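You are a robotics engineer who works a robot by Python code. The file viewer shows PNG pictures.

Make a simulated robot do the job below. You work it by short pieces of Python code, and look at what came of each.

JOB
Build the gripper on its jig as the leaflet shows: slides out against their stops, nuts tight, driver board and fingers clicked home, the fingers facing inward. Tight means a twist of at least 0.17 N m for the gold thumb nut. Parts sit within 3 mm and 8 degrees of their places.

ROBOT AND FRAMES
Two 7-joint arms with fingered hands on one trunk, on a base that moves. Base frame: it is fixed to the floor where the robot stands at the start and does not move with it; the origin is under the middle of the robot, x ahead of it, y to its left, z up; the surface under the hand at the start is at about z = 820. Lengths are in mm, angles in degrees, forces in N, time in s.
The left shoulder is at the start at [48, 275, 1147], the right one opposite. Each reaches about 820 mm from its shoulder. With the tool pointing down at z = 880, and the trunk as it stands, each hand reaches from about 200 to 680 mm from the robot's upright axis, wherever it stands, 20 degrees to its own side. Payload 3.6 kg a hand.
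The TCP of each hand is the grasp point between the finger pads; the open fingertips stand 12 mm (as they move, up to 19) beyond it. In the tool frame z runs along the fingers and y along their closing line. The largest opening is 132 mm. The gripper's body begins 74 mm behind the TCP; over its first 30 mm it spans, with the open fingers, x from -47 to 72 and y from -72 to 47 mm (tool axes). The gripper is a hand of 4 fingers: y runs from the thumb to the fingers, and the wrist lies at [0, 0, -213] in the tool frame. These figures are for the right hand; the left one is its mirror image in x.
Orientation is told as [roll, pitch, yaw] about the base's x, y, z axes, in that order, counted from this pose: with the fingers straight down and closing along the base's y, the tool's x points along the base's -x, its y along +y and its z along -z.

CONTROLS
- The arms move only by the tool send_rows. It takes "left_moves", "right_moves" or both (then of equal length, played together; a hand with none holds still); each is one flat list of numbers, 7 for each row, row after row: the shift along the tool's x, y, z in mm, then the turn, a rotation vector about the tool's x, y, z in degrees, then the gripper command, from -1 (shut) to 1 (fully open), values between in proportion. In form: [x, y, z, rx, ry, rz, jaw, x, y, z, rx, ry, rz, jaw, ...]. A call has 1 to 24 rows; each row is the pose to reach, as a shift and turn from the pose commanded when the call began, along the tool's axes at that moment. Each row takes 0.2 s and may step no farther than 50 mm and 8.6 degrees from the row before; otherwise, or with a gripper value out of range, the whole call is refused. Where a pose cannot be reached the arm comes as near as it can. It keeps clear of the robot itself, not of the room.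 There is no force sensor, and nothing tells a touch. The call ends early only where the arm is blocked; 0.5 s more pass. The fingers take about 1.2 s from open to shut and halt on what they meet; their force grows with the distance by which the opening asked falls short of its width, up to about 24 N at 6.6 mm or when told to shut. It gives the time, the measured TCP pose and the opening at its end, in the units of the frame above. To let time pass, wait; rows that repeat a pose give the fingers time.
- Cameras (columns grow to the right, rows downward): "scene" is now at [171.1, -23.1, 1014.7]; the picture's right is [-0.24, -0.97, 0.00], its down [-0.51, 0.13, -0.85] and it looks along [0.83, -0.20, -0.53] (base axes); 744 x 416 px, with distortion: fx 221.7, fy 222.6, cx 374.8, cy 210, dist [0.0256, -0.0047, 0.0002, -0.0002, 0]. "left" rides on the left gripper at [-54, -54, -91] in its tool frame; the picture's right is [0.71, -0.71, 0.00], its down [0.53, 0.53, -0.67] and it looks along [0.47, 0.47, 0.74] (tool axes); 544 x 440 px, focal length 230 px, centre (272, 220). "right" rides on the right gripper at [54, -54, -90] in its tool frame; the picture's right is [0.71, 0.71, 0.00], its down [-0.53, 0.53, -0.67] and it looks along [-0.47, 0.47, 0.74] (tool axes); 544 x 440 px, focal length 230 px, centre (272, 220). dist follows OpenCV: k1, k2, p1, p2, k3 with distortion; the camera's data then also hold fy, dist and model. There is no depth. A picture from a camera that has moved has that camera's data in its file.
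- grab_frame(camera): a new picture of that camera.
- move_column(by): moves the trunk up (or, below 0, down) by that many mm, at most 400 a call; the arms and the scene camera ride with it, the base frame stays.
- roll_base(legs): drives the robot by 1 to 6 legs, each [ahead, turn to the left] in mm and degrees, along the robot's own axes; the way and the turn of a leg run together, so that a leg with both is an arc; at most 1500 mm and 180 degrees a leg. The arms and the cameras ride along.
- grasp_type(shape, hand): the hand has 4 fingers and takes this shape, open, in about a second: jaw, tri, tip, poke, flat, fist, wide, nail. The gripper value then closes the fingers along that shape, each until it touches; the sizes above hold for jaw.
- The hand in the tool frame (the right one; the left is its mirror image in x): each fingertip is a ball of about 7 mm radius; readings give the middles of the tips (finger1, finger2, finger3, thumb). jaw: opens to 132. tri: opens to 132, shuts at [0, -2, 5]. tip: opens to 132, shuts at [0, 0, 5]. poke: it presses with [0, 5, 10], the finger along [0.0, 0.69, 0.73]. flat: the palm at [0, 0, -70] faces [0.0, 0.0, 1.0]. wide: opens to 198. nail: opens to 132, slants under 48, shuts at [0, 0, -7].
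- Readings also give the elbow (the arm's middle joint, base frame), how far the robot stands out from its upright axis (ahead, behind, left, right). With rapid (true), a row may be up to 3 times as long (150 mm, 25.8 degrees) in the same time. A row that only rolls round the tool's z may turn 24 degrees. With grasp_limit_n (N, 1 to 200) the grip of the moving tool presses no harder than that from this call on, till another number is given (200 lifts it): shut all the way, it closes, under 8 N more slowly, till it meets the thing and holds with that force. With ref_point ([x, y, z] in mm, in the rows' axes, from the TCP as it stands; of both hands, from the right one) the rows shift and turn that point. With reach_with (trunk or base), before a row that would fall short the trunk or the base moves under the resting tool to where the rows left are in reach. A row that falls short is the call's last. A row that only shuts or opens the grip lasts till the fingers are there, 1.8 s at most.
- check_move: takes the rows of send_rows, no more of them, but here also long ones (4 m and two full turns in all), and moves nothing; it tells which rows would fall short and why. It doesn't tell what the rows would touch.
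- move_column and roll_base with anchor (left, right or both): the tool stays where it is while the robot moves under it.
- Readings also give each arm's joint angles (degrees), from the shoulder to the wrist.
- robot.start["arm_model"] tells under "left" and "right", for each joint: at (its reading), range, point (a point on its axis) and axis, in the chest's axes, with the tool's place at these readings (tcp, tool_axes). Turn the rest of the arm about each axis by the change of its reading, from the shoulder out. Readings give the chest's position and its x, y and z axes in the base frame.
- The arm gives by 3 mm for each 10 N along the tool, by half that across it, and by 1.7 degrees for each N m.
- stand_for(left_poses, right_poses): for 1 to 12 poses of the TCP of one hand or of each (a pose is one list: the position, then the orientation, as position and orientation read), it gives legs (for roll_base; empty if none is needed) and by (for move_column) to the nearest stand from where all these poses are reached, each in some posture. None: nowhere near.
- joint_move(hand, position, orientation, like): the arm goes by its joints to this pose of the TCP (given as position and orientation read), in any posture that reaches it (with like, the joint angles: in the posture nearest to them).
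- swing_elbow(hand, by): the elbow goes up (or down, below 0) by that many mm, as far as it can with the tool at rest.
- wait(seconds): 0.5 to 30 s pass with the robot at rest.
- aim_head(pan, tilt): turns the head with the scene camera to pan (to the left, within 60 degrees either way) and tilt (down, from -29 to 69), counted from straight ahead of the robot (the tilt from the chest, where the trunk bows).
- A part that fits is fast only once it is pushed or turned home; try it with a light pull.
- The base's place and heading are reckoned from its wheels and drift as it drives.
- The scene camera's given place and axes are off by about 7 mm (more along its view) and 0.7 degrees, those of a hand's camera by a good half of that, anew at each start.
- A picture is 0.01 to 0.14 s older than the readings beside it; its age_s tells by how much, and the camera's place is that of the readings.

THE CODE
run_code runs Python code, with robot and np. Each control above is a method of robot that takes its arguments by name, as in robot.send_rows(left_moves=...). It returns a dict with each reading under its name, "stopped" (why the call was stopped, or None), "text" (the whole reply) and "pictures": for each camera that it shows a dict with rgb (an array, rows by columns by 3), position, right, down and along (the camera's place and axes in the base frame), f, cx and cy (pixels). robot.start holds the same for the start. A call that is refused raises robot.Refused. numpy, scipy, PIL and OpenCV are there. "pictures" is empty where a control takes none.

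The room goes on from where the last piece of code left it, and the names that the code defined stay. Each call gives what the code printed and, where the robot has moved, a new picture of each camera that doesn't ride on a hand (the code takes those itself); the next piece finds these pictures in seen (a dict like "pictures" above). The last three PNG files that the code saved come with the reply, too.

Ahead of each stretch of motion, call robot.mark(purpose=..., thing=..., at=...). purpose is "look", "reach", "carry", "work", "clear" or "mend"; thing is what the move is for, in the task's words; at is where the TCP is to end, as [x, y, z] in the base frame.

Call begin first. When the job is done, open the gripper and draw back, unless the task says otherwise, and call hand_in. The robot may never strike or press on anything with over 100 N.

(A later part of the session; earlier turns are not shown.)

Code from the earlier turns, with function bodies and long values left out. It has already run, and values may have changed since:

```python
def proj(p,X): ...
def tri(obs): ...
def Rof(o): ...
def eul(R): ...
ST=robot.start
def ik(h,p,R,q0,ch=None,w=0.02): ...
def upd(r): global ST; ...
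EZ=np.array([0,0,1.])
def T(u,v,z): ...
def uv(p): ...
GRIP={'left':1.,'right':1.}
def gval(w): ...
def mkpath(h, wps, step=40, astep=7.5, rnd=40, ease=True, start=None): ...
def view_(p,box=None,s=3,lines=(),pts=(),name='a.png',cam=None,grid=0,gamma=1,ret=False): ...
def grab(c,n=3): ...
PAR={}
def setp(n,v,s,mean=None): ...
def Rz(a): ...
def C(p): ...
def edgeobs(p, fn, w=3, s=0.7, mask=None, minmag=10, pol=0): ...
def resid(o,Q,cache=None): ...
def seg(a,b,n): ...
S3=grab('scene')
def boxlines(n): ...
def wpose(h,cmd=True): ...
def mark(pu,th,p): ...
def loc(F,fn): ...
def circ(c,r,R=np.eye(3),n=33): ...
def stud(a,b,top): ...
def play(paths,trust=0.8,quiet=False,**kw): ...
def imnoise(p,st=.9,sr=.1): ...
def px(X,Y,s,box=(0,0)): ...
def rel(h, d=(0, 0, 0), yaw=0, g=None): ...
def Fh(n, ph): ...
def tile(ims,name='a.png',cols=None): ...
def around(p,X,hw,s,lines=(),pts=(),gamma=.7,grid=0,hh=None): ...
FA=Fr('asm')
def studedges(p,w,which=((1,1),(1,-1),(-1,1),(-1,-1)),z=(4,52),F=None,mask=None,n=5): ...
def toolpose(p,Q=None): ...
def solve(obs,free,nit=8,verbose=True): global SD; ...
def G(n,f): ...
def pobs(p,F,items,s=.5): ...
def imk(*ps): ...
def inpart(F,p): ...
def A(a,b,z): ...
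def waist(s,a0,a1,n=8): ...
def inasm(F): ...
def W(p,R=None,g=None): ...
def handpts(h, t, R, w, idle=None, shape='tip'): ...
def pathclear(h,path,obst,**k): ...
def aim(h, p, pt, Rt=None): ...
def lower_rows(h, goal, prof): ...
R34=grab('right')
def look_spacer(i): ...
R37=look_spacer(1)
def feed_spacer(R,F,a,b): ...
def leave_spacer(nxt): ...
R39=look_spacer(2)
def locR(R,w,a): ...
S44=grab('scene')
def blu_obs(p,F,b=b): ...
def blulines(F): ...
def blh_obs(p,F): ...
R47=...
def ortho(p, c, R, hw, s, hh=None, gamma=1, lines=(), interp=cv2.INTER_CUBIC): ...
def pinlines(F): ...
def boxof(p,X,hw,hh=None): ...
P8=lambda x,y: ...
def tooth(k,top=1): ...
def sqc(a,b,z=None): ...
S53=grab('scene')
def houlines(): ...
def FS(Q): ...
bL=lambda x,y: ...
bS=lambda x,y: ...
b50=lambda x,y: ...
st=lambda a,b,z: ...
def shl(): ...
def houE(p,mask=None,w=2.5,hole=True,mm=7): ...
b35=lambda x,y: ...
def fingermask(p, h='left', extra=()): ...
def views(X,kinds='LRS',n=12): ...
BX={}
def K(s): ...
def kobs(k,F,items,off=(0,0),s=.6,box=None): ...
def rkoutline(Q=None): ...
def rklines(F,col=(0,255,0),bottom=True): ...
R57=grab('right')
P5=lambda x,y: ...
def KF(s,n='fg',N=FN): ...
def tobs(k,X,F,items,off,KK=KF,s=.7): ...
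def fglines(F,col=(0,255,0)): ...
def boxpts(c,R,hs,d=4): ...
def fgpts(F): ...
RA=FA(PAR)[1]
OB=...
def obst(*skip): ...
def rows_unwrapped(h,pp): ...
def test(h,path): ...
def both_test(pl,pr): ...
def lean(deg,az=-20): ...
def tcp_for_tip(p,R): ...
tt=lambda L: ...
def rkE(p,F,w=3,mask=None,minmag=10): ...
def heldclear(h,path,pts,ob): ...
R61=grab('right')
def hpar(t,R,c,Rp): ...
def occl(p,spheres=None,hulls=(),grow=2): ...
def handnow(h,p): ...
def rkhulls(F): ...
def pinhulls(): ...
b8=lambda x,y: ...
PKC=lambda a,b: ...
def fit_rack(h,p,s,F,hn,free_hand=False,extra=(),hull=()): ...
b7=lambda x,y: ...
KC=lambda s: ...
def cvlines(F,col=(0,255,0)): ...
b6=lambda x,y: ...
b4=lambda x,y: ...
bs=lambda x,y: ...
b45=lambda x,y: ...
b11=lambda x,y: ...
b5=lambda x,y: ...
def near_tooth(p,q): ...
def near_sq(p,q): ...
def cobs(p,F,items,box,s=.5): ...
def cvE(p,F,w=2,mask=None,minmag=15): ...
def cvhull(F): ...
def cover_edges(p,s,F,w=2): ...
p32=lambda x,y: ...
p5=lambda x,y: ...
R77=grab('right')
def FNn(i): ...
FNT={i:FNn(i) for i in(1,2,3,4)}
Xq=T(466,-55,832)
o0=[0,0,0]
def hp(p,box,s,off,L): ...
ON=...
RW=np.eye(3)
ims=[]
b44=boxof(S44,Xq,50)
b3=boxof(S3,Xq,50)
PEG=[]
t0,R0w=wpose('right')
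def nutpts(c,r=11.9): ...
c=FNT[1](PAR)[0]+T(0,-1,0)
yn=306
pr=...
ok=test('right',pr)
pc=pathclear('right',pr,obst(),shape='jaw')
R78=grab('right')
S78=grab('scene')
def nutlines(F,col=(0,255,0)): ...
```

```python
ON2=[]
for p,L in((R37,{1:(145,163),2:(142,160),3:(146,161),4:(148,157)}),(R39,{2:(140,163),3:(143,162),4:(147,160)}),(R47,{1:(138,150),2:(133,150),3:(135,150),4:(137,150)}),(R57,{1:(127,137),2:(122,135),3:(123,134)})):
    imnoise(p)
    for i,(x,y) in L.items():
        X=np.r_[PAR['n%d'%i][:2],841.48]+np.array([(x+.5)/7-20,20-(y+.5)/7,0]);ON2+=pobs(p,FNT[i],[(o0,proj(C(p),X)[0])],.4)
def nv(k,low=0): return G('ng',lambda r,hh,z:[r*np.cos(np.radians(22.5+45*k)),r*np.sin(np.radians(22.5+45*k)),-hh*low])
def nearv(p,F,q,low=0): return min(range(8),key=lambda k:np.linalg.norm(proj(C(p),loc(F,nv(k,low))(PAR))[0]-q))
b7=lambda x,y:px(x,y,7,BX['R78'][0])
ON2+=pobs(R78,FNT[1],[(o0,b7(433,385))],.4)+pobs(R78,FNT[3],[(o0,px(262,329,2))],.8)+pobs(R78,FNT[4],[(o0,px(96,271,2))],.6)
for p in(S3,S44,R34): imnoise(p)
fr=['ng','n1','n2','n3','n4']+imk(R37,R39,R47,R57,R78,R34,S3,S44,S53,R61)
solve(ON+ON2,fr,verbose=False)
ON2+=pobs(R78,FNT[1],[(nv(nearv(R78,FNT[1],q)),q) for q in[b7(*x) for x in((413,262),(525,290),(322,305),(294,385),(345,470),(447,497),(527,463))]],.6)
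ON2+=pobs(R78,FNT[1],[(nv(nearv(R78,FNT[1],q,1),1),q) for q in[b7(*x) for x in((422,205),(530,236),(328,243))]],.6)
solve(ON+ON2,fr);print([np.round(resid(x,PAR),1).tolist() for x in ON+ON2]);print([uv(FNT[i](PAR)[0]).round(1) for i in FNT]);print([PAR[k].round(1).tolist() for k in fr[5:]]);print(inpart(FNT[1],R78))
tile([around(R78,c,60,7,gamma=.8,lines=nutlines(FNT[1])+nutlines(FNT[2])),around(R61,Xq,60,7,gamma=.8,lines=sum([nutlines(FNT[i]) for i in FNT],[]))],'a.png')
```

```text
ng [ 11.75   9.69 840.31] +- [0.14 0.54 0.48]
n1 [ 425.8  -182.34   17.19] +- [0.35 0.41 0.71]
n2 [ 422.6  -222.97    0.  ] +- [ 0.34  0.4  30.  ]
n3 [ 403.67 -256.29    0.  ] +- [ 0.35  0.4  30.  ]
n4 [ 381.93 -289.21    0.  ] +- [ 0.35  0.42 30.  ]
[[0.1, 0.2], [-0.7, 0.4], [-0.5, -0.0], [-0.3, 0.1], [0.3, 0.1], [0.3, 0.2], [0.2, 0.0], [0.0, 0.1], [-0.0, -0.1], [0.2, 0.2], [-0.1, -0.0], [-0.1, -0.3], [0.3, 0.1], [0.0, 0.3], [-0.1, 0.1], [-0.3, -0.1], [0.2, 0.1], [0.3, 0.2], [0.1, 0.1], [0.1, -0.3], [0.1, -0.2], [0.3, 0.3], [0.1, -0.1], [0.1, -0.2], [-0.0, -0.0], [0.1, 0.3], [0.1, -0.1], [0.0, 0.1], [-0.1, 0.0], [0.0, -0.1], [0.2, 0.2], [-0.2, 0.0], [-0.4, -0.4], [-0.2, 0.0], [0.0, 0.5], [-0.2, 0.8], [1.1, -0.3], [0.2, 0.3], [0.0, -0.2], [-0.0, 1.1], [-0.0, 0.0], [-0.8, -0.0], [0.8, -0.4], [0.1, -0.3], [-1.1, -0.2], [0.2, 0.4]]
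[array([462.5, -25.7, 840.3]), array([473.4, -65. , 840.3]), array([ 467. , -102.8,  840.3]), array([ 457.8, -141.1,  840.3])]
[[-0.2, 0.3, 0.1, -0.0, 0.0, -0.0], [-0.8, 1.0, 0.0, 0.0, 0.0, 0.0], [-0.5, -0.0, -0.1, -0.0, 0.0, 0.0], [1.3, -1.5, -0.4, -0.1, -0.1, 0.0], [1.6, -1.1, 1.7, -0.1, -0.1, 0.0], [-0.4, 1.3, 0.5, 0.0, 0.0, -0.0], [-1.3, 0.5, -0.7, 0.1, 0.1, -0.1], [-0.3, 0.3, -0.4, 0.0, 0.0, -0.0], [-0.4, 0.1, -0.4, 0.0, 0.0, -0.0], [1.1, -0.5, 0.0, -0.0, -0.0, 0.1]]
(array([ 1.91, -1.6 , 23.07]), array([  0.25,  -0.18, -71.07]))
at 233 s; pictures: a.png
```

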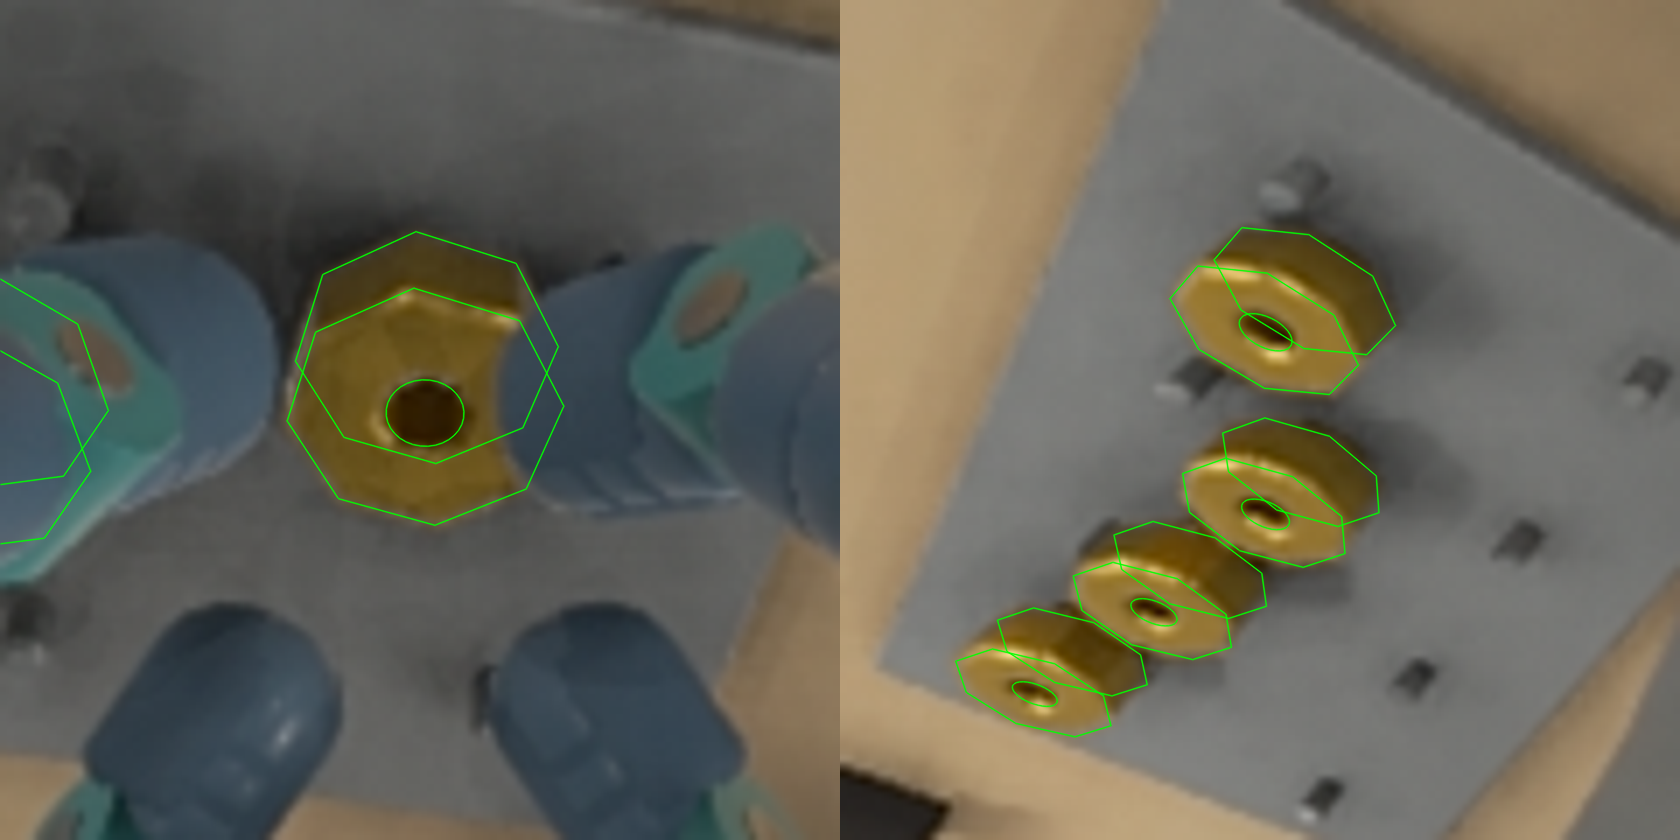

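```python
setp('ng',PAR['ng'],[.1,.3,.3])
for i,y in zip((2,3,4),(30,29,11.5)): PAR['n%d'%i][2]=y
for i in FNT: setp('n%d'%i,PAR['n%d'%i],[.4,.4,3])
c=FNT[1](PAR)[0]
goal=aim('right',R78,c+.5*EZ,Rof([0,0,305]))
play({'right':lower_rows('right',goal,[(.9,12),(1,4),(1,0)])},trust=0)
R79=grab('right');imnoise(R79);print(inpart(FNT[1],R79),ST['right_fingertips'])
BX['R79']=((228,155),10)
tile([view_(R79,(228,155,316,243),10,gamma=.8,ret=True),view_(R79,(228,155,316,243),10,gamma=.8,cam=C(R79),lines=nutlines(FNT[1]),ret=True)],'a.png')
```

```text
right t 233.9 uvz [458.9 -25.2 840.3] eul [ -0.1   0.3 -54.9] err(uvz) cam [-1.4  0.2  0.5] read [-0.   0.2 -0.3] [0.2 0.1 0.2] w 29.3 q [  52   65  -64  143 -110   89 -153]
(array([-2.52,  2.53, -0.03]), array([ -0.11,   0.34, -72.09])) [[21.7, -0.2, 5.0], [-0.2, 21.6, 4.8], [-22.1, 0.4, 4.9], [0.2, -22.6, 5.8]]
at 234 s; pictures: scene, a.png
```

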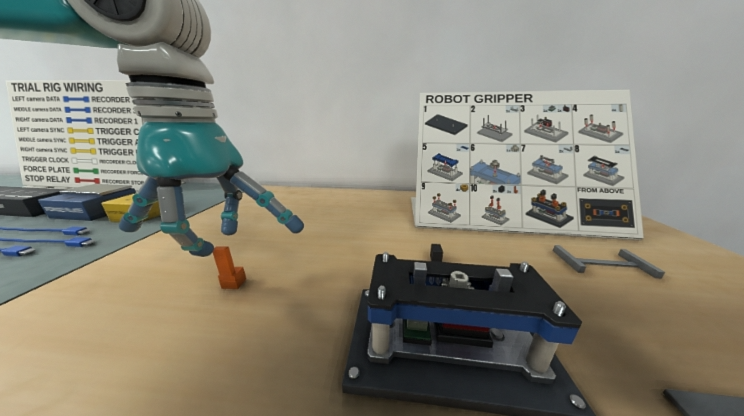

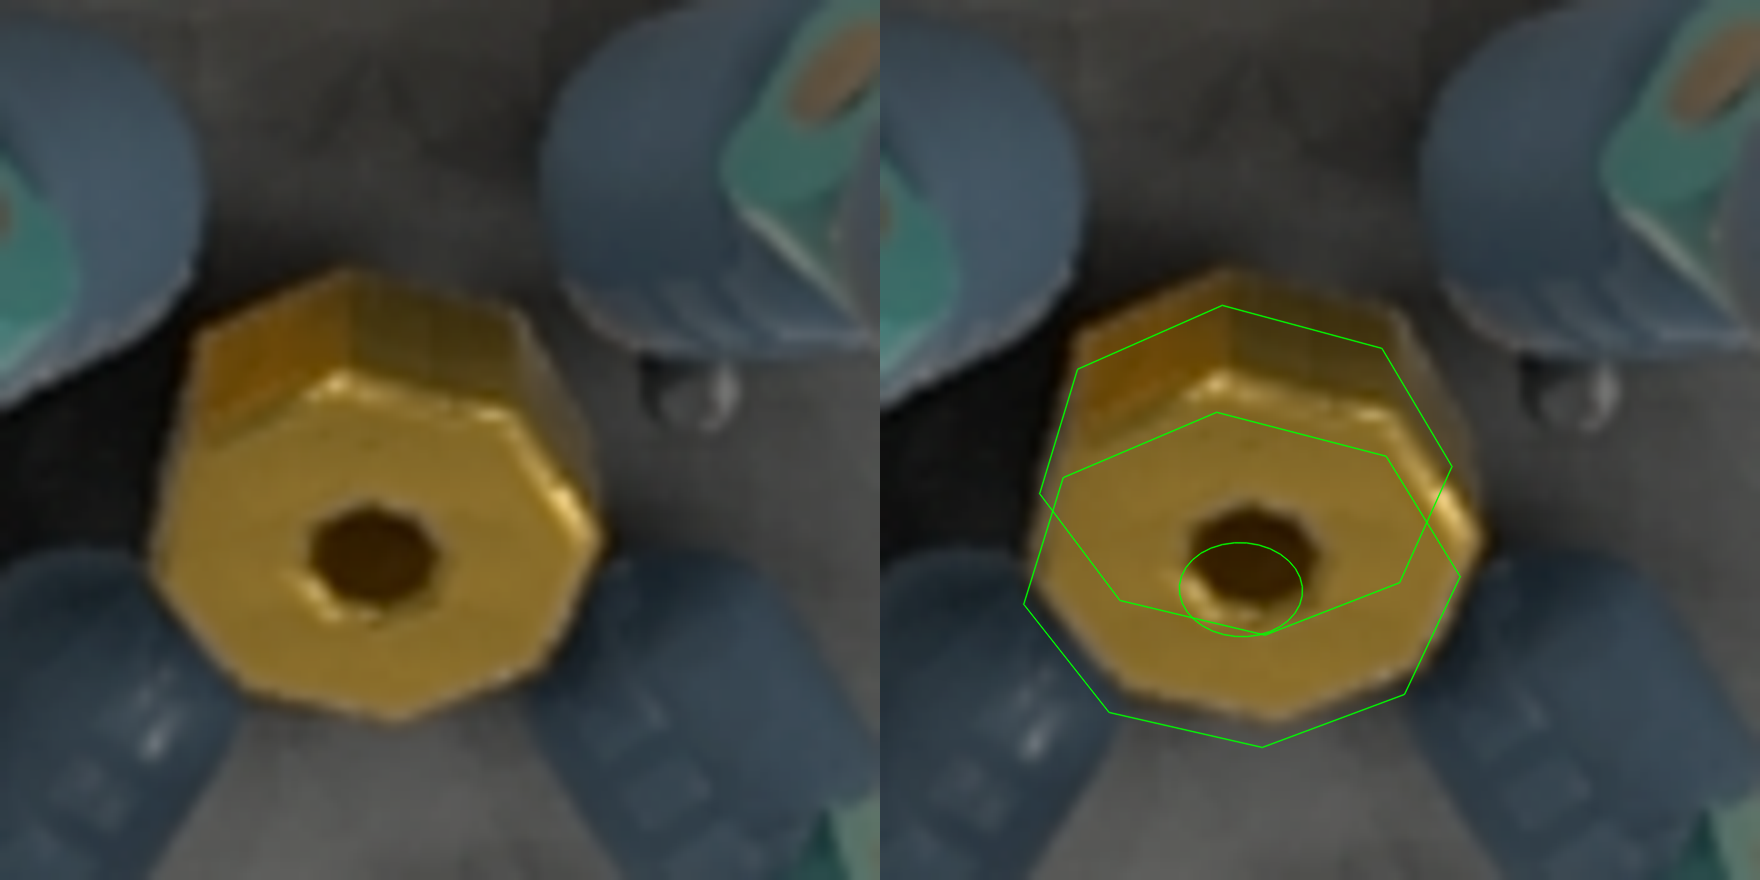

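```python
from scipy import ndimage as ndi
def goldness(p): x=p['rgb'].astype(float);return (x[...,0]-x[...,2])/(x[...,0]+x[...,2]+20)
def nuthole(p,X,rad=14):
    # centre of the dark hole near the projection of X
    q=proj(C(p),X)[0];x=p['rgb'].astype(float)[...,0];H_,W_=x.shape;yy,xx=np.mgrid[:H_,:W_];near=np.hypot(xx-q[0],yy-q[1])<rad
    g=ndi.binary_fill_holes(ndi.binary_closing(goldness(p)>.33,iterations=1));hi=np.percentile(x[near&g],75);lo=np.percentile(x[near&g],4)
    lab,n=ndi.label((x<(hi+lo)/2)&near&g);k=max(range(1,n+1),key=lambda k:(lab==k).sum()/(1+np.hypot(*(np.array(ndi.center_of_mass(lab==k))[::-1]-q))/6))
    m=lab==k;return np.array(ndi.center_of_mass(m))[::-1],m.sum()
def nutsil(F):
    def g(Q,t):
        c,R=F(Q);r,hh=Q['ng'][:2];d=R.T@(t-c);A_=[];B_=[]
        for k in range(8):
            n=np.array([np.cos(np.radians(45*k)),np.sin(np.radians(45*k)),0]);z=-hh+.4 if n@d>r*.924 else -.4
            f=lambda a:c+R@[r*np.cos(np.radians(a)),r*np.sin(np.radians(a)),z];a,b=f(45*k-22.5),f(45*k+22.5);s=np.array([.25,.5,.75])[:,None];X=a+(b-a)*s;A_.append(X);B_.append(X+(b-a)*.01)
        return np.vstack(A_),np.vstack(B_)
    return g
def goldpic(p):
    if 'gp' not in p:
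        q={k:v for k,v in p.items() if k in('position','right','down','along','f','fy','cx','cy','dist','cam','id','stand','R')};g=np.clip(goldness(p)*400,0,255).astype(np.uint8);q['rgb']=np.dstack([g]*3);p['gp']=q
    return p['gp']
q,n=nuthole(R79,c);print(q,n,px(373,555,10,(228,155)))
O79=pobs(R79,FNT[1],[(o0,q)],.5);solve(O79,imk(R79),verbose=False)
for it in range(2):
    E=[edgeobs(goldpic(R79),nutsil(FNT[1]),2.5,minmag=20)];solve(O79+E,imk(R79)+['n1'],verbose=False)
print(len(E[0].U),resid(E[0],PAR).round(1),inpart(FNT[1],R79),PAR['n1'],PAR[imk(R79)[0]]);t,R=toolpose(R79);print('nut in tool',R.T@(FNT[1](PAR)[0]-t))
```

```text
[265.01 210.12] 101 (264.85, 210.05)
18 [ 0.3 -0.2 -0.6 -0.4 -0.6 -0.8  1.3 -1.  -1.  -1.5 -0.1 -0.1 -0.7  0.   0.3 -0.7 -0.  -0.1] (array([-1.59,  0.99, -0.23]), array([ -0.11,   0.31, -73.24])) [ 425.58 -182.14   18.33] [ 1.1  -0.99 -0.23 -0.02 -0.02 -0.01]
nut in tool [-1.41  1.24 -0.24]
at 234 s; pictures: none, as the robot has not moved
```

```python
t,R=toolpose(R79);d=FNT[1](PAR)[0]-t;d[2]=0
p_,R_,g_=rel('right',d)
play({'right':[(p_,R_,g_),(p_,R_,-1)]},trust=0,grasp_limit_n=12)
R80=grab('right');imnoise(R80);ft=np.array(ST['right_fingertips']);print(ft.tolist(),'centre',(ft[0,0]+ft[2,0])/2,(ft[1,1]+ft[3,1])/2)
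view_(R80,(218,145,326,253),8,gamma=.8,name='a.png')
```

```text
right t 235.0 uvz [462.4 -25.5 840.7] eul [ -0.1   0.3 -54.9] err(uvz) cam [ 0.2 -0.3  0.9] read [0.9 0.9 0.9] [0.1 0.  0.2] w 17.8 q [  52   65  -64  142 -109   89 -154]
[[14.8, 0.4, 4.6], [0.1, 16.6, 4.1], [-15.6, -0.5, 4.9], [-0.2, -14.4, 4.9]] centre -0.39999999999999947 1.1000000000000005
at 235 s; pictures: scene, a.png
```

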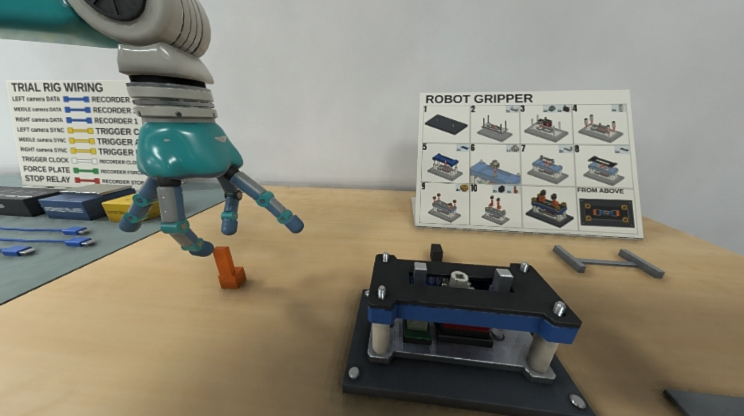

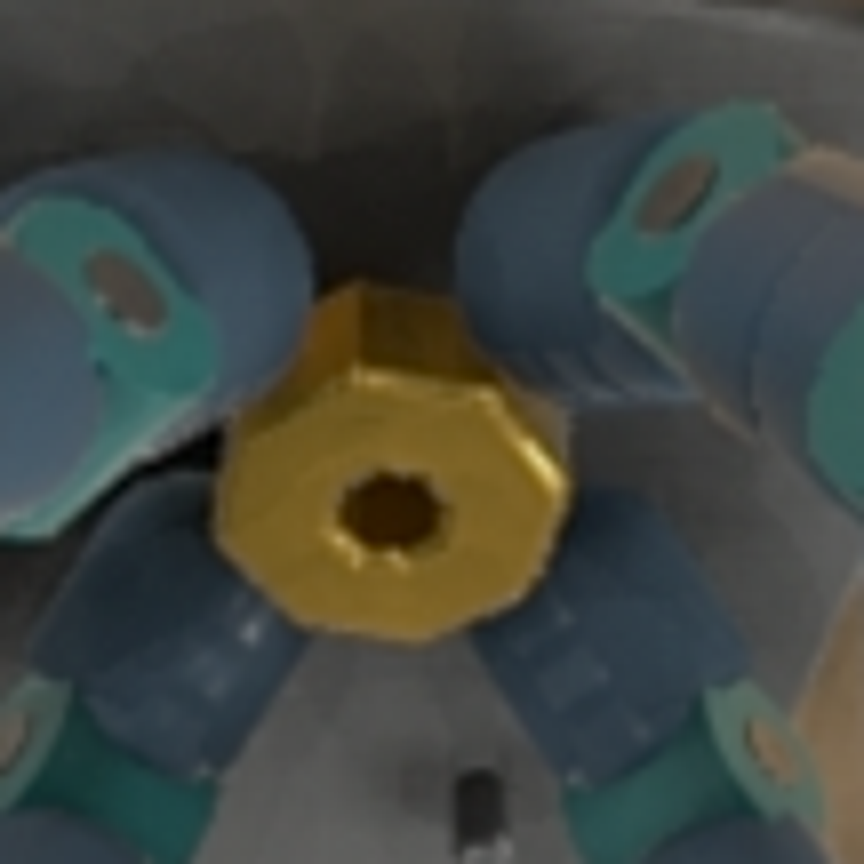

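```python
setp('nh',[-.4,1.1,0,72,0,0],[.5,.5,1.5,10,2,2])
def carry_nut(a,b,yaw,skip,via=T(505,45,938)):
    t0,R0w=wpose('right');Rt=Rof([0,0,yaw]);y0=eul(R0w)[2];y0+=360*np.round((yaw-y0)/360)
    pt=A(66.05*a,25*b,90)-Rt@PAR['nh'][:3]
    d=(via-pt);d[2]=0;d/=np.linalg.norm(d)
    pr=mkpath('right',[W(t0+T(3,0,22),R0w),W(t0+T(22,15,58),Rof([0,0,y0+(yaw-y0)*.25])),W(via,Rof([0,0,y0+(yaw-y0)*.6])),W(pt+d*20+12*EZ,Rt),W(pt,Rt)],step=32,astep=8.3,rnd=22)
    ok=test('right',pr);pc=pathclear('right',pr,obst(*skip),shape='jaw');hc_=heldclear('right',pr,np.array([[0,0,16],[7,0,16],[-7,0,16],[0,7,16],[0,-7,16.]]),obst(*skip));print(len(pr),ok,pc,hc_)
    assert ok.startswith('every') and pc[1:].min()>5
    mark('carry','gold thumb nut',A(66.05*a,25*b,80))
    play({'right':pr})
del OB['n1']
carry_nut(-1,1,326,())
R81=grab('right');S81=grab('scene')
for p in(R81,S81): imnoise(p)
FN1=Fh('nh',R81);print(inasm(FN1),ST['right_fingertips'])
view_(R81,(130,0,544,300),3,cam=C(R81),lines=nutlines(FN1,(255,255,0))+houlines()[-4:]+boxlines('jig'),name='a.png',gamma=.7)
view_(R81,(218,125,326,253),7,gamma=.7,name='c.png')
view_(S81,(480,215,640,345),7,name='b.png',gamma=.7)
```

```text
8 every row is in reach [13.1 38.2 61.4 67.6 54.2 36.5 18.4 12. ] [13.7 36.6 58.7 79.7 57.9 36.1 16.   8.1]
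right t 237.1 uvz [525.3 116.3 929. ] eul [  0.1  -0.1 -34.1] err(uvz) cam [-1.3 -1.1 -0.2] read [ 0.5 -0.5 -0.3] [ 0.  -0.1 -0.1] w 18.5 q [  78   38  -65  123  -94   97 -162]
(array([-67.12,  26.26,  89.82]), array([ -0.05,  -0.12, -32.11])) [[15.2, 0.5, 4.8], [-0.2, 15.6, 5.0], [-15.0, -0.4, 4.7], [0.1, -13.7, 4.4]]
at 237 s; pictures: scene, a.png, c.png, b.png
```

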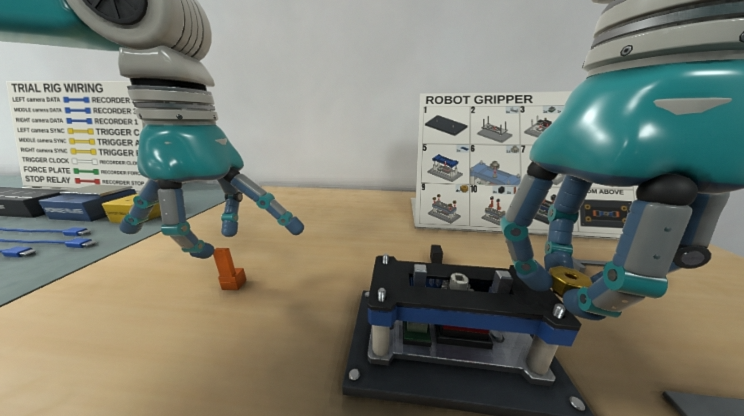

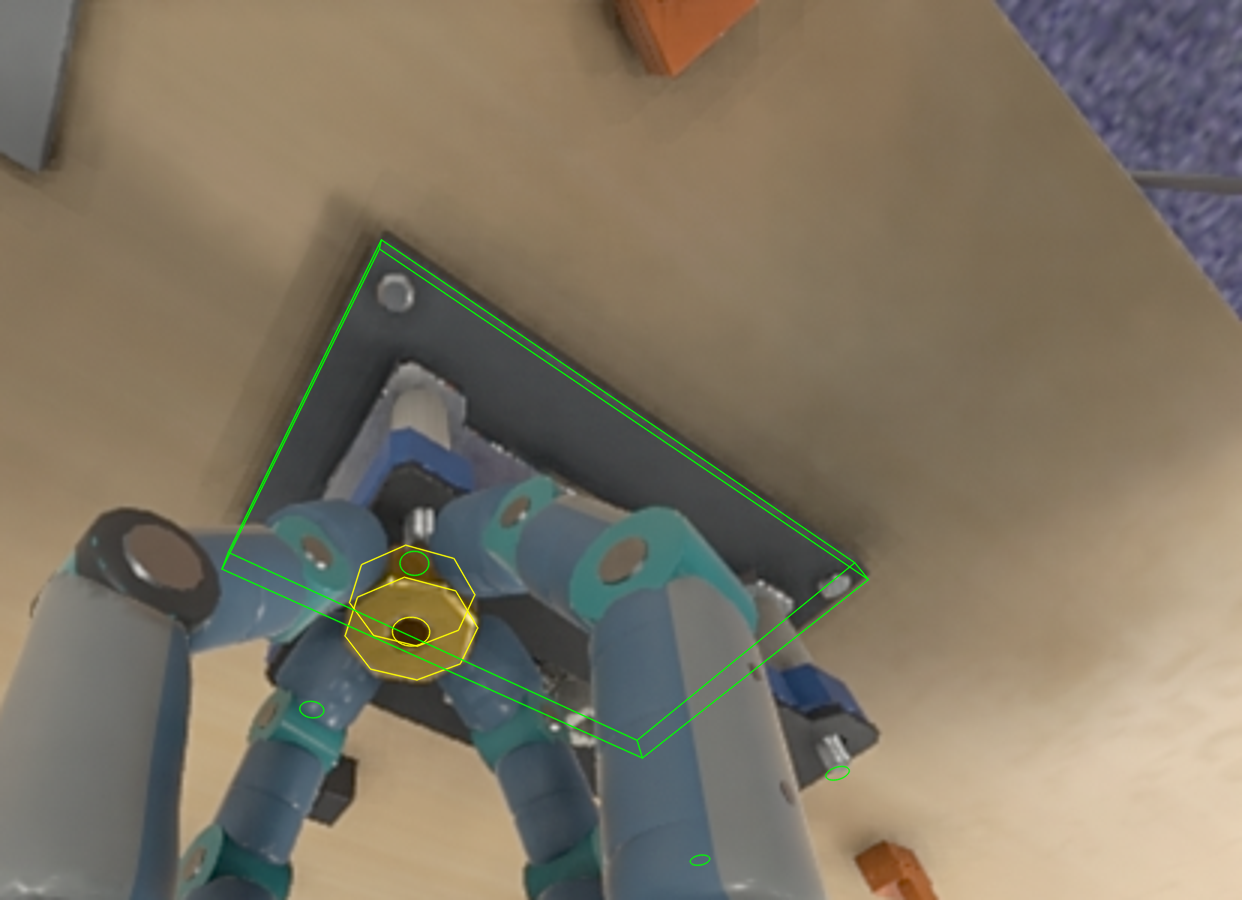

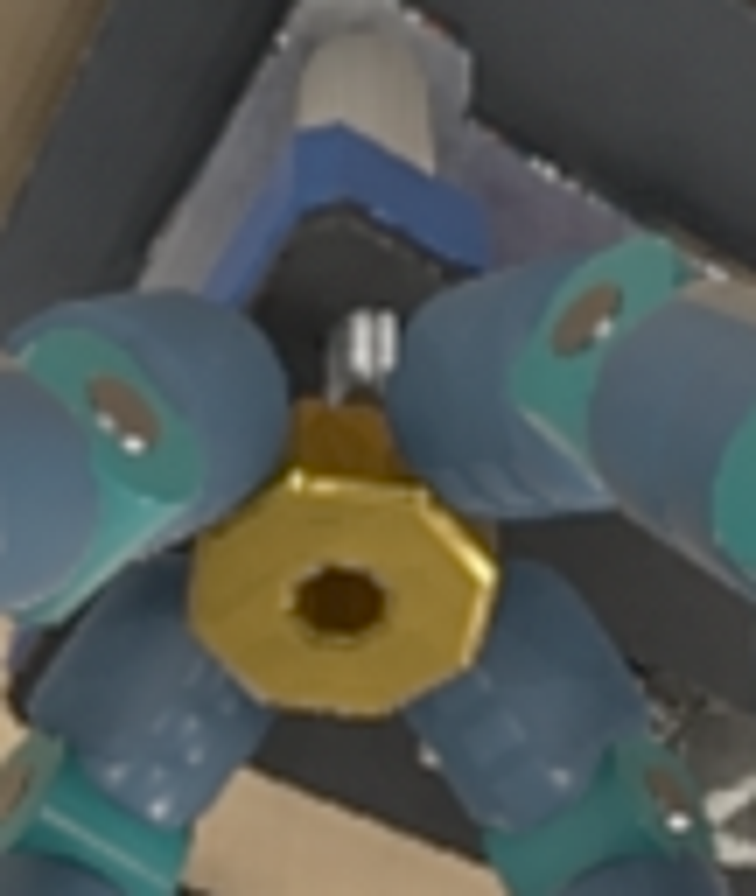

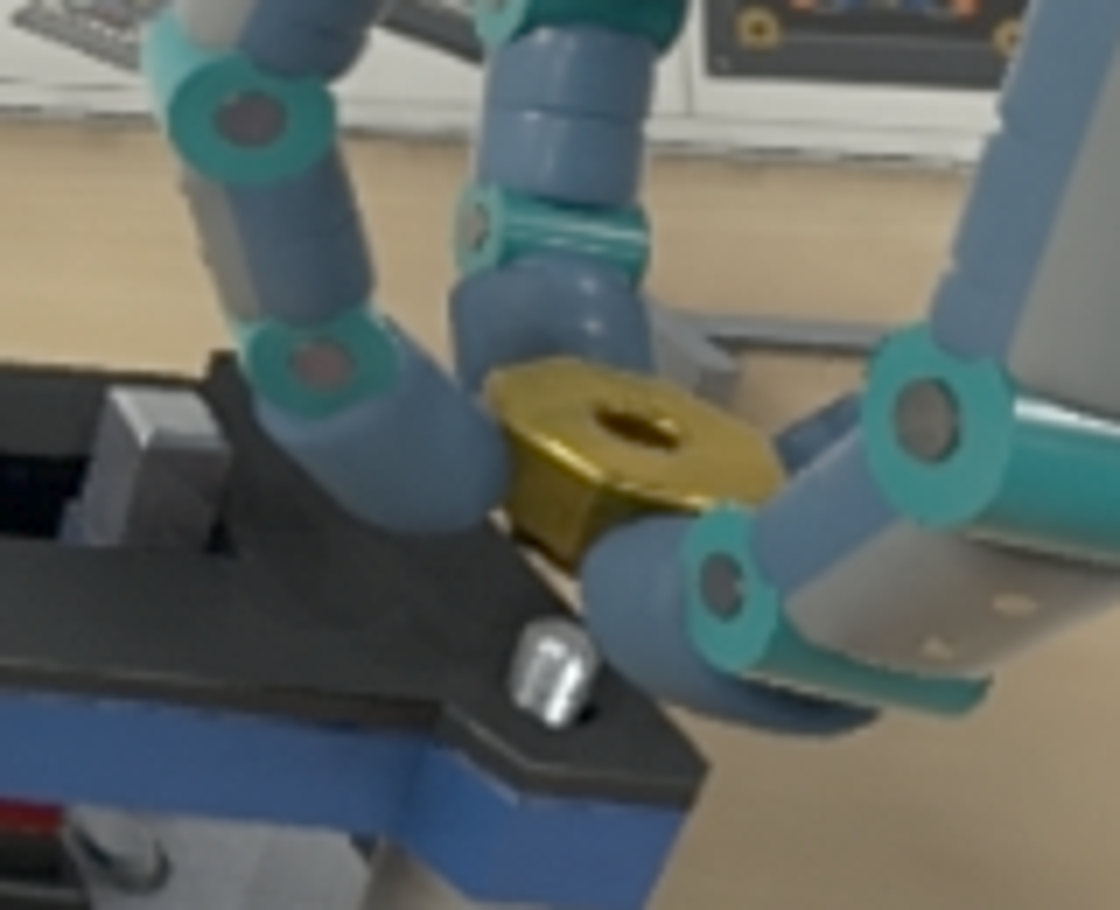

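```python
def jigE(p,w=2.5,mask=None,sides=(0,1,2,3),n=14,minmag=14):
    out=[]
    for sd in sides:
        def fn(Q,t,sd=sd):
            x,y,yaw,L,W_,zt=Q['jig'];Z=Rz(yaw);c=np.array([x,y,0]);cs=[c+Z@np.array([a*W_/2,b*L/2,0]) for a,b in((1,-1),(1,1),(-1,1),(-1,-1))]
            a,b=cs[sd],cs[(sd+1)%4];z=Q['table'][0] if np.cross(b-a,EZ)@(t-a)>0 else zt
            return seg(a+z*EZ,b+z*EZ,n)
        out.append(edgeobs(p,fn,w,mask=mask,minmag=minmag))
    return out
def asmhull(): return [np.array([A(a*78,b*35,z) for a in(1,-1) for b in(1,-1) for z in(-8,57)]),np.array([A(a*70,b*29,z) for a in(1,-1) for b in(1,-1) for z in(57,72)])]
def handjaw(p,h='right'):
    t,R=toolpose(p);ft=np.array(ST[h+'_fingertips']);return handpts(h,t,R,max(ft[1,1]-ft[3,1]-13,1),shape='jaw')
setp('asm',PAR['asm'],[.6,.6,.1,.3])
OA=studedges(S78,2,z=(59.5,64),n=4)+jigE(S78,2.5,occl(S78,None,asmhull(),2),(1,2))+[edgeobs(S78,waist(1,-45,45,10),2,minmag=12)]
OA+=pobs(R77,FA,[(stud(1,1,1),px(745,204,3,(100,0))),(stud(-1,-1,1),px(369,843,3,(100,0)))],.8)
m77=occl(R77,handpts('right',*toolpose(R77),95,idle=((96,-9),))[:-5],asmhull(),3)
b7=lambda x,y:px(x,y,7,(218,125));bs=lambda x,y:px(x,y,7,(480,215))
ONn=pobs(R81,FN1,[(o0,b7(338,603))],.4)+pobs(S81,FN1,[(o0,bs(640,430))],.4)
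setp('nh',[0,1,0,80,0,0],[.35,.35,1.5,10,2,2])
fr=['asm','nh']+imk(S78,R77,R81,S81)
for it,w in enumerate((4,2.5,2)):
    HS=handjaw(R81);mR=occl(R81,HS[:-5],asmhull(),3);mS=occl(S81,HS,asmhull(),2)
    EA=jigE(R77,w,m77,(1,2))+jigE(R81,w,mR,(2,3))+jigE(S81,2.5,mS,(1,2))+studedges(S81,2,which=((1,1),(1,-1),(-1,1)),z=(59.5,64),n=4)
    if it>0: EA+=studedges(R81,2,which=((-1,1),),z=(58,61),n=3)+studedges(R81,2,which=((1,1),),z=(59,64),n=3)
    if it==1:
        ONn+=pobs(R81,FN1,[(nv(nearv(R81,FN1,q)),q) for q in[b7(*x) for x in((291,466),(428,487),(501,574),(477,665),(393,717),(262,708),(187,615),(192,535))]],.6)+pobs(R81,FN1,[(nv(nearv(R81,FN1,b7(299,400),1),1),b7(299,400))],.6)
        ONn+=pobs(S81,FN1,[(nv(nearv(S81,FN1,q)),q) for q in[bs(*x) for x in((485,385),(560,357),(600,478),(712,507),(783,483))]],.8)
    solve(OA+EA+ONn,fr,verbose=it==2)
print([np.round(resid(x,PAR),1).tolist() for x in ONn+EA[-2:]]);print(inasm(FN1),[PAR[k].round(1).tolist() for k in fr[2:]])
def studlines(): return [(circ(A(66.05*a,25*b,z),2.93),(0,255,0)) for a in(1,-1) for b in(1,-1) for z in(57.2,66.16)]
tile([view_(R81,(218,125,326,253),6,gamma=.7,cam=C(R81),lines=nutlines(FN1,(255,255,0))+studlines(),ret=True),view_(S81,(520,250,620,345),8,gamma=.7,cam=C(S81),lines=nutlines(FN1,(255,255,0))+studlines(),ret=True)],'a.png')
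```

```text
asm [581.62 -16.03 839.17  69.7 ] +- [0.19 0.18 0.1  0.12]
nh [-0.22  0.61 -0.96 81.04  0.99 -1.12] +- [0.22 0.19 0.36 0.77 1.17 1.08]
[[0.2, -0.1], [-0.8, -0.1], [1.0, 1.2], [-0.6, 0.6], [-1.1, -0.2], [-1.0, -0.1], [-2.4, -0.3], [0.3, -0.9], [0.4, 2.3], [1.1, 0.1], [0.5, 0.3], [1.1, -2.3], [-0.4, -0.2], [0.1, 0.2], [1.6, 1.0], [1.4, 2.0], [0.1, 0.1, 0.2, 0.4, 0.3, -0.3], [-0.2, -0.3, -0.3, 0.1, 0.0, 0.3]]
(array([-66.63,  23.72,  91.29]), array([ -1.07,  -1.31, -22.69])) [[0.6, -0.8, 0.1, -0.0, -0.0, 0.0], [1.5, -0.7, 0.6, -0.0, -0.0, 0.0], [2.3, -0.3, 0.4, -0.0, -0.1, 0.0], [0.8, -0.6, -0.1, -0.0, -0.0, 0.0]]
at 237 s; pictures: a.png
```

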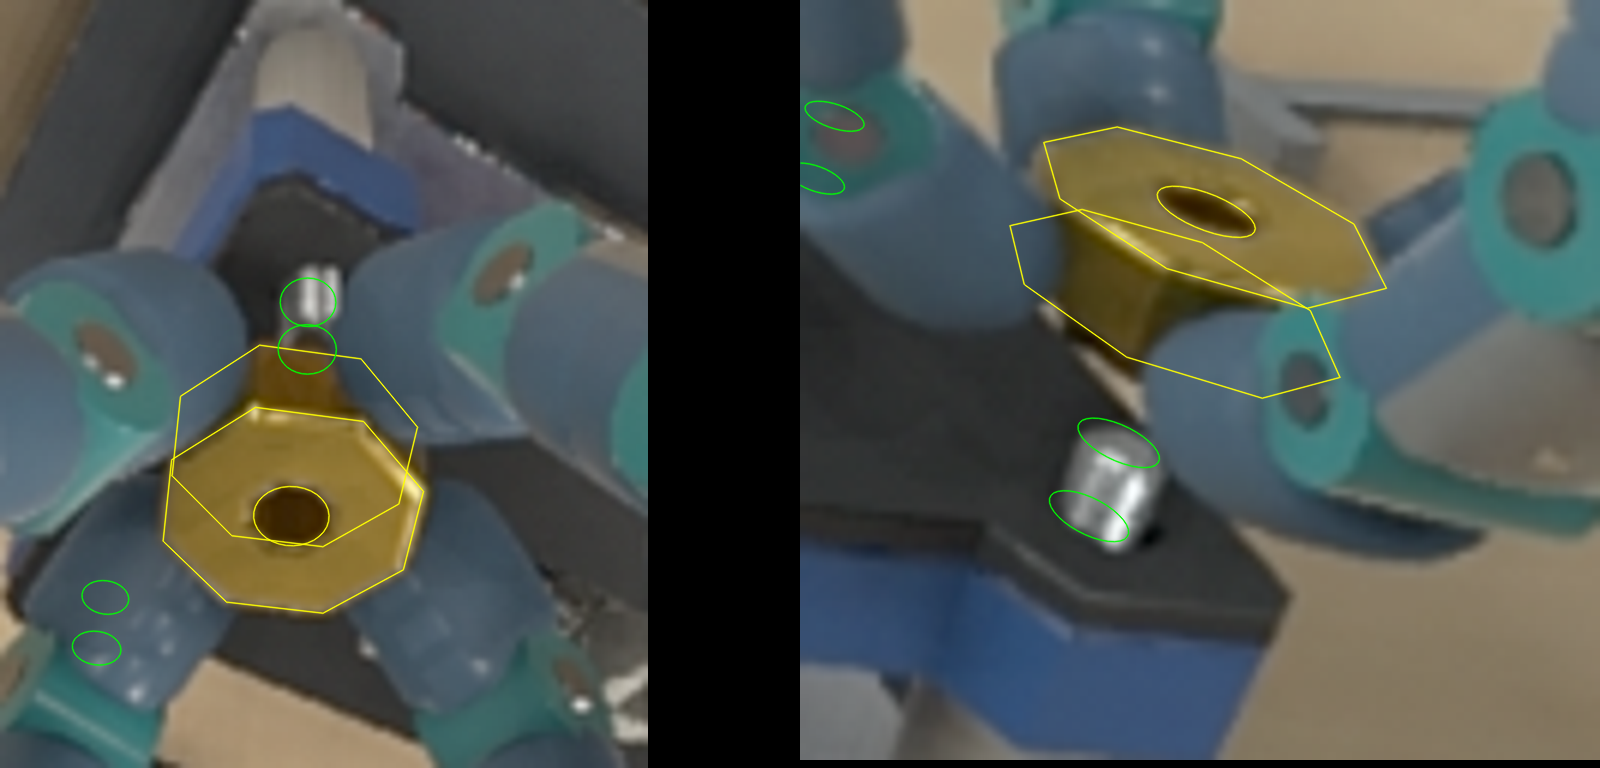

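```python
setp('asm',PAR['asm'],[.25,.25,.1,.12]);RA=FA(PAR)[1]
c,R=FN1(PAR);t,Rt=toolpose(R81)
goal=aim('right',R81,t+(A(-66.05,25,83.5)-c),None)
play({'right':lower_rows('right',goal,[(1,4),(1,0)])},trust=0)
R82=grab('right');S82=grab('scene')
for p in(R82,S82): imnoise(p)
FN2=Fh('nh',R82)
def fit_nut(p,s,F,a,b,free=(),sides=(0,1,2,3),show=True,studR=True):
    HS=handjaw(p);q=None
    for it,w in enumerate((4.5,2.5,2)):
        mR=occl(p,HS[:-5],asmhull(),3);mS=occl(s,HS,asmhull(),2);mh=occl(s,HS,[np.vstack([l for l,_ in nutlines(F)])],1)
        E=jigE(p,w,mR,sides)+jigE(s,2.5,mS,(1,2))+studedges(s,2,z=(59,63.5),n=4,mask=mh)
        if it>0: E+=studedges(p,2,z=(58,63),n=4,mask=occl(p,HS[:-5],[np.vstack([l for l,_ in nutlines(F)])],0))
        for im in(p,s):
            try:
                q,n=nuthole(im,F(PAR)[0],9 if im is s else 14)
                if np.linalg.norm(q-proj(C(im),F(PAR)[0])[0])<6: E+=pobs(im,F,[(o0,q)],.35)
            except Exception as e: pass
        solve(E,imk(p,s)+list(free),verbose=False)
    print('nut-stud',(inasm(F)[0]-[66.05*a,25*b,0]).round(2),[len(e.U) for e in E],[PAR[k].round(1).tolist() for k in imk(p,s)],[np.round(resid(x,PAR),1).tolist() for x in E[-2:]])
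    if show: tile([around(p,F(PAR)[0]-10*EZ,55,6.5,lines=nutlines(F,(255,255,0))+studlines()),around(s,F(PAR)[0]-10*EZ,45,8,lines=nutlines(F,(255,255,0))+studlines())],'a.png')
    return E
E82=fit_nut(R82,S82,FN2,-1,1)
```

```text
right t 238.0 uvz [526.3 118.4 921.5] eul [  0.2  -0.  -34.1] err(uvz) cam [1.4 0.7 0.2] read [1.1 1.7 1.1] [ 0.1 -0.1 -0.1] w 18.5 q [  77   38  -66  123  -95   96 -162]
nut-stud [ 0.95 -0.03 83.22] [0, 2, 9, 3, 10, 3, 7, 8, 4, 0, 8, 0, 0, 0, 1, 1] [[-0.0, -0.0, -0.1, 0.0, -0.0, 0.0], [1.0, -0.8, -0.2, -0.0, 0.0, 0.0]] [[-0.0, -0.0], [-0.0, -0.1]]
at 238 s; pictures: scene, a.png
```

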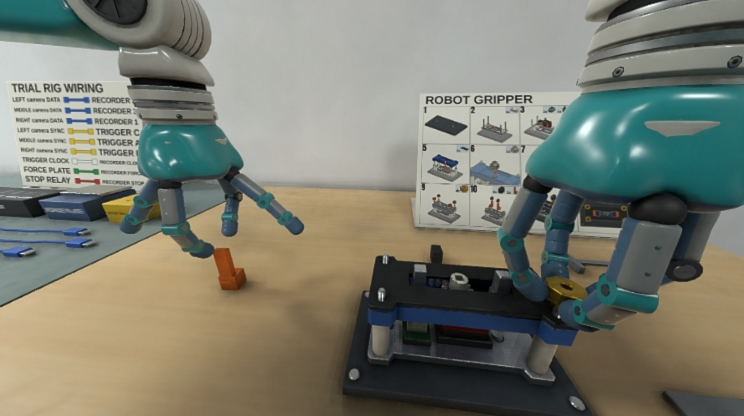

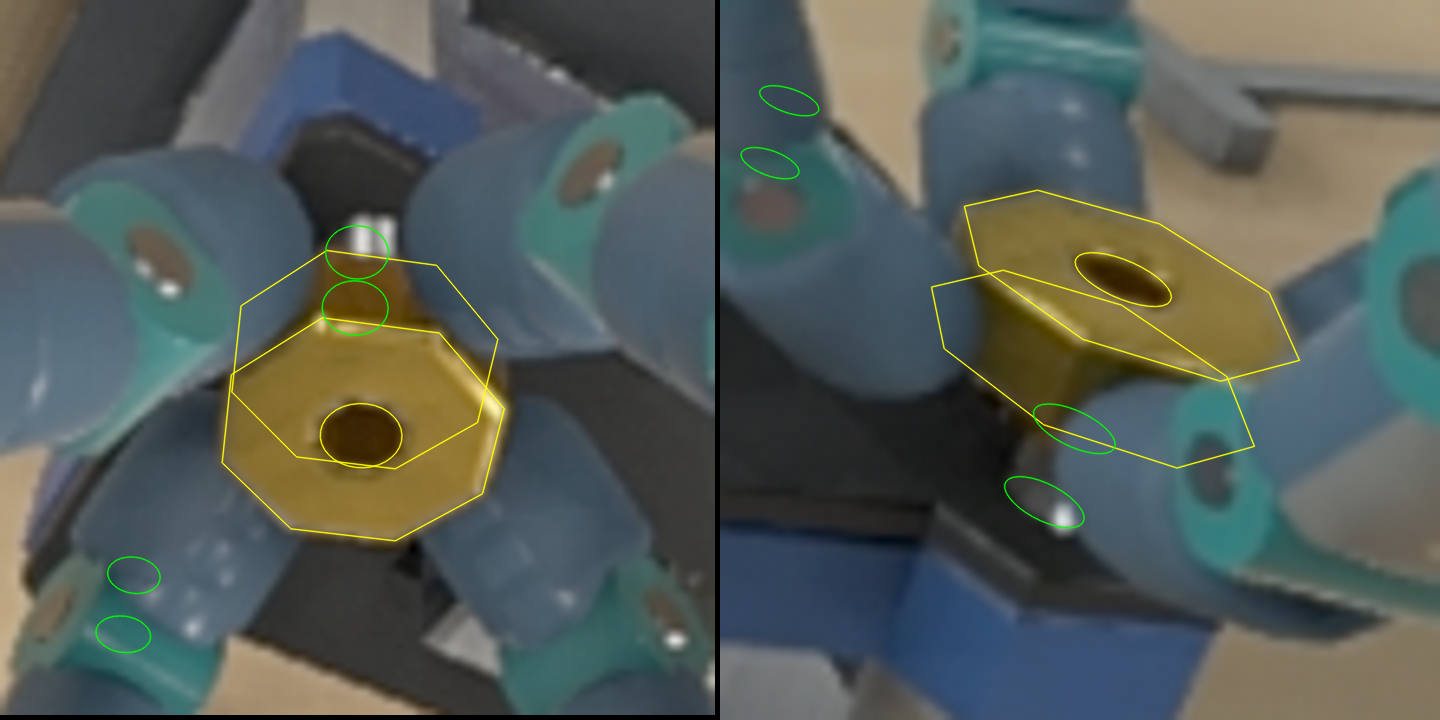

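```python
z0=wpose('right')[0][2]
play({'right':[rel('right',-.6*RA[:,0]-d*EZ) for d in(1,2.7,4.4)]},trust=0)
R83=grab('right');S83=grab('scene')
for p in(R83,S83): imnoise(p)
FN3=Fh('nh',R83);E83=fit_nut(R83,S83,FN3,-1,1);print(ST['right_fingertips'])
```

```text
right t 239.0 uvz [524.9 119.  917.1] eul [  0.1  -0.  -34.1] err(uvz) cam [-0.1  1.9  0.2] read [0.4 1.  1.1] [ 0.1 -0.  -0.1] w 18.5 q [  76   38  -66  123  -96   96 -162]
nut-stud [ 0.44  0.05 79.67] [0, 1, 9, 2, 11, 1, 6, 8, 1, 0, 8, 0, 0, 0, 1, 1] [[0.8, -1.5, 0.6, -0.0, -0.1, -0.0], [0.8, -0.7, 0.0, -0.1, 0.0, 0.0]] [[-0.0, 0.0], [-0.1, -0.1]]
[[15.2, 0.5, 4.8], [-0.2, 15.6, 5.0], [-15.0, -0.4, 4.7], [0.1, -13.7, 4.4]]
at 239 s; pictures: scene, a.png
```

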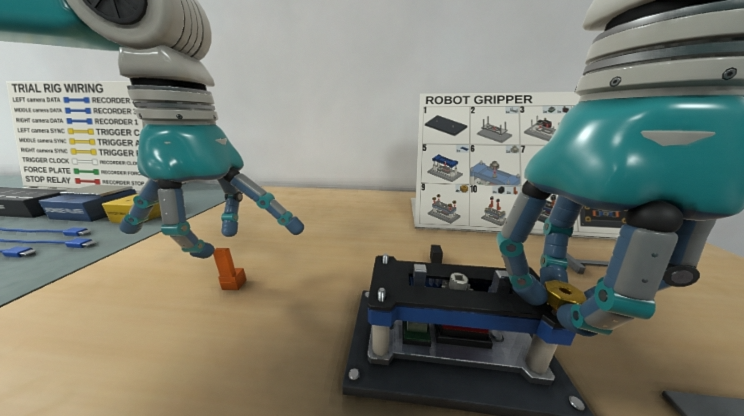

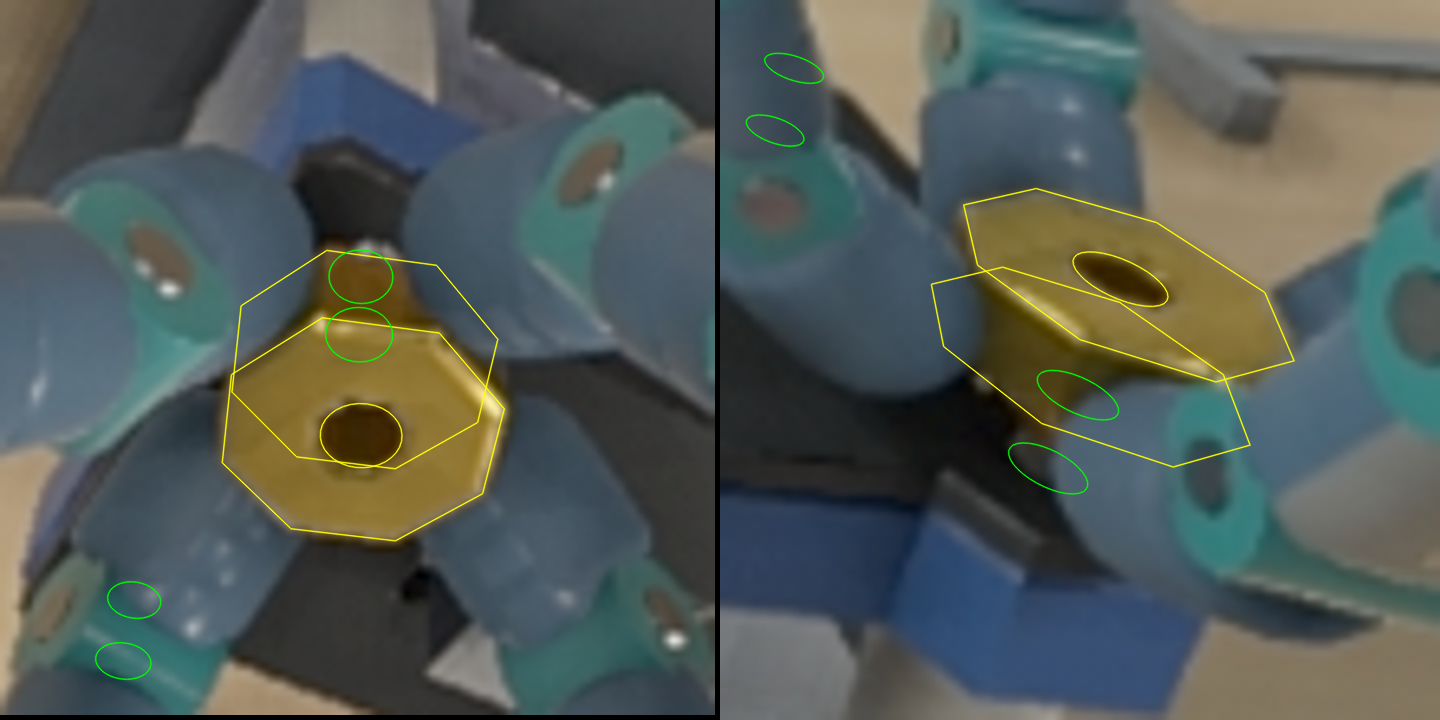

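```python
play({'right':[rel('right',-.3*RA[:,0]-d*EZ) for d in(1.3,2.5)]},trust=0)
R84=grab('right');S84=grab('scene')
for p in(R84,S84): imnoise(p)
FN4=Fh('nh',R84);E84=fit_nut(R84,S84,FN4,-1,1);print(ST['right_fingertips'])
```

```text
right t 239.6 uvz [524.4 117.2 915.4] eul [  0.2  -0.  -34.2] err(uvz) cam [-0.6  0.5  1. ] read [0.9 1.2 1.5] [ 0.2 -0.1 -0.1] w 18.5 q [  76   38  -66  123  -96   96 -162]
nut-stud [-0.06  0.47 78.42] [0, 2, 8, 2, 9, 3, 7, 8, 0, 0, 8, 0, 0, 0, 1, 1] [[1.2, -0.4, 1.1, -0.0, -0.1, 0.0], [0.7, -0.8, 0.1, -0.0, -0.0, -0.0]] [[-0.1, 0.1], [-0.1, -0.0]]
[[15.2, 0.5, 4.8], [-0.2, 15.6, 5.0], [-15.0, -0.4, 4.7], [0.1, -13.7, 4.4]]
at 240 s; pictures: scene, a.png
```

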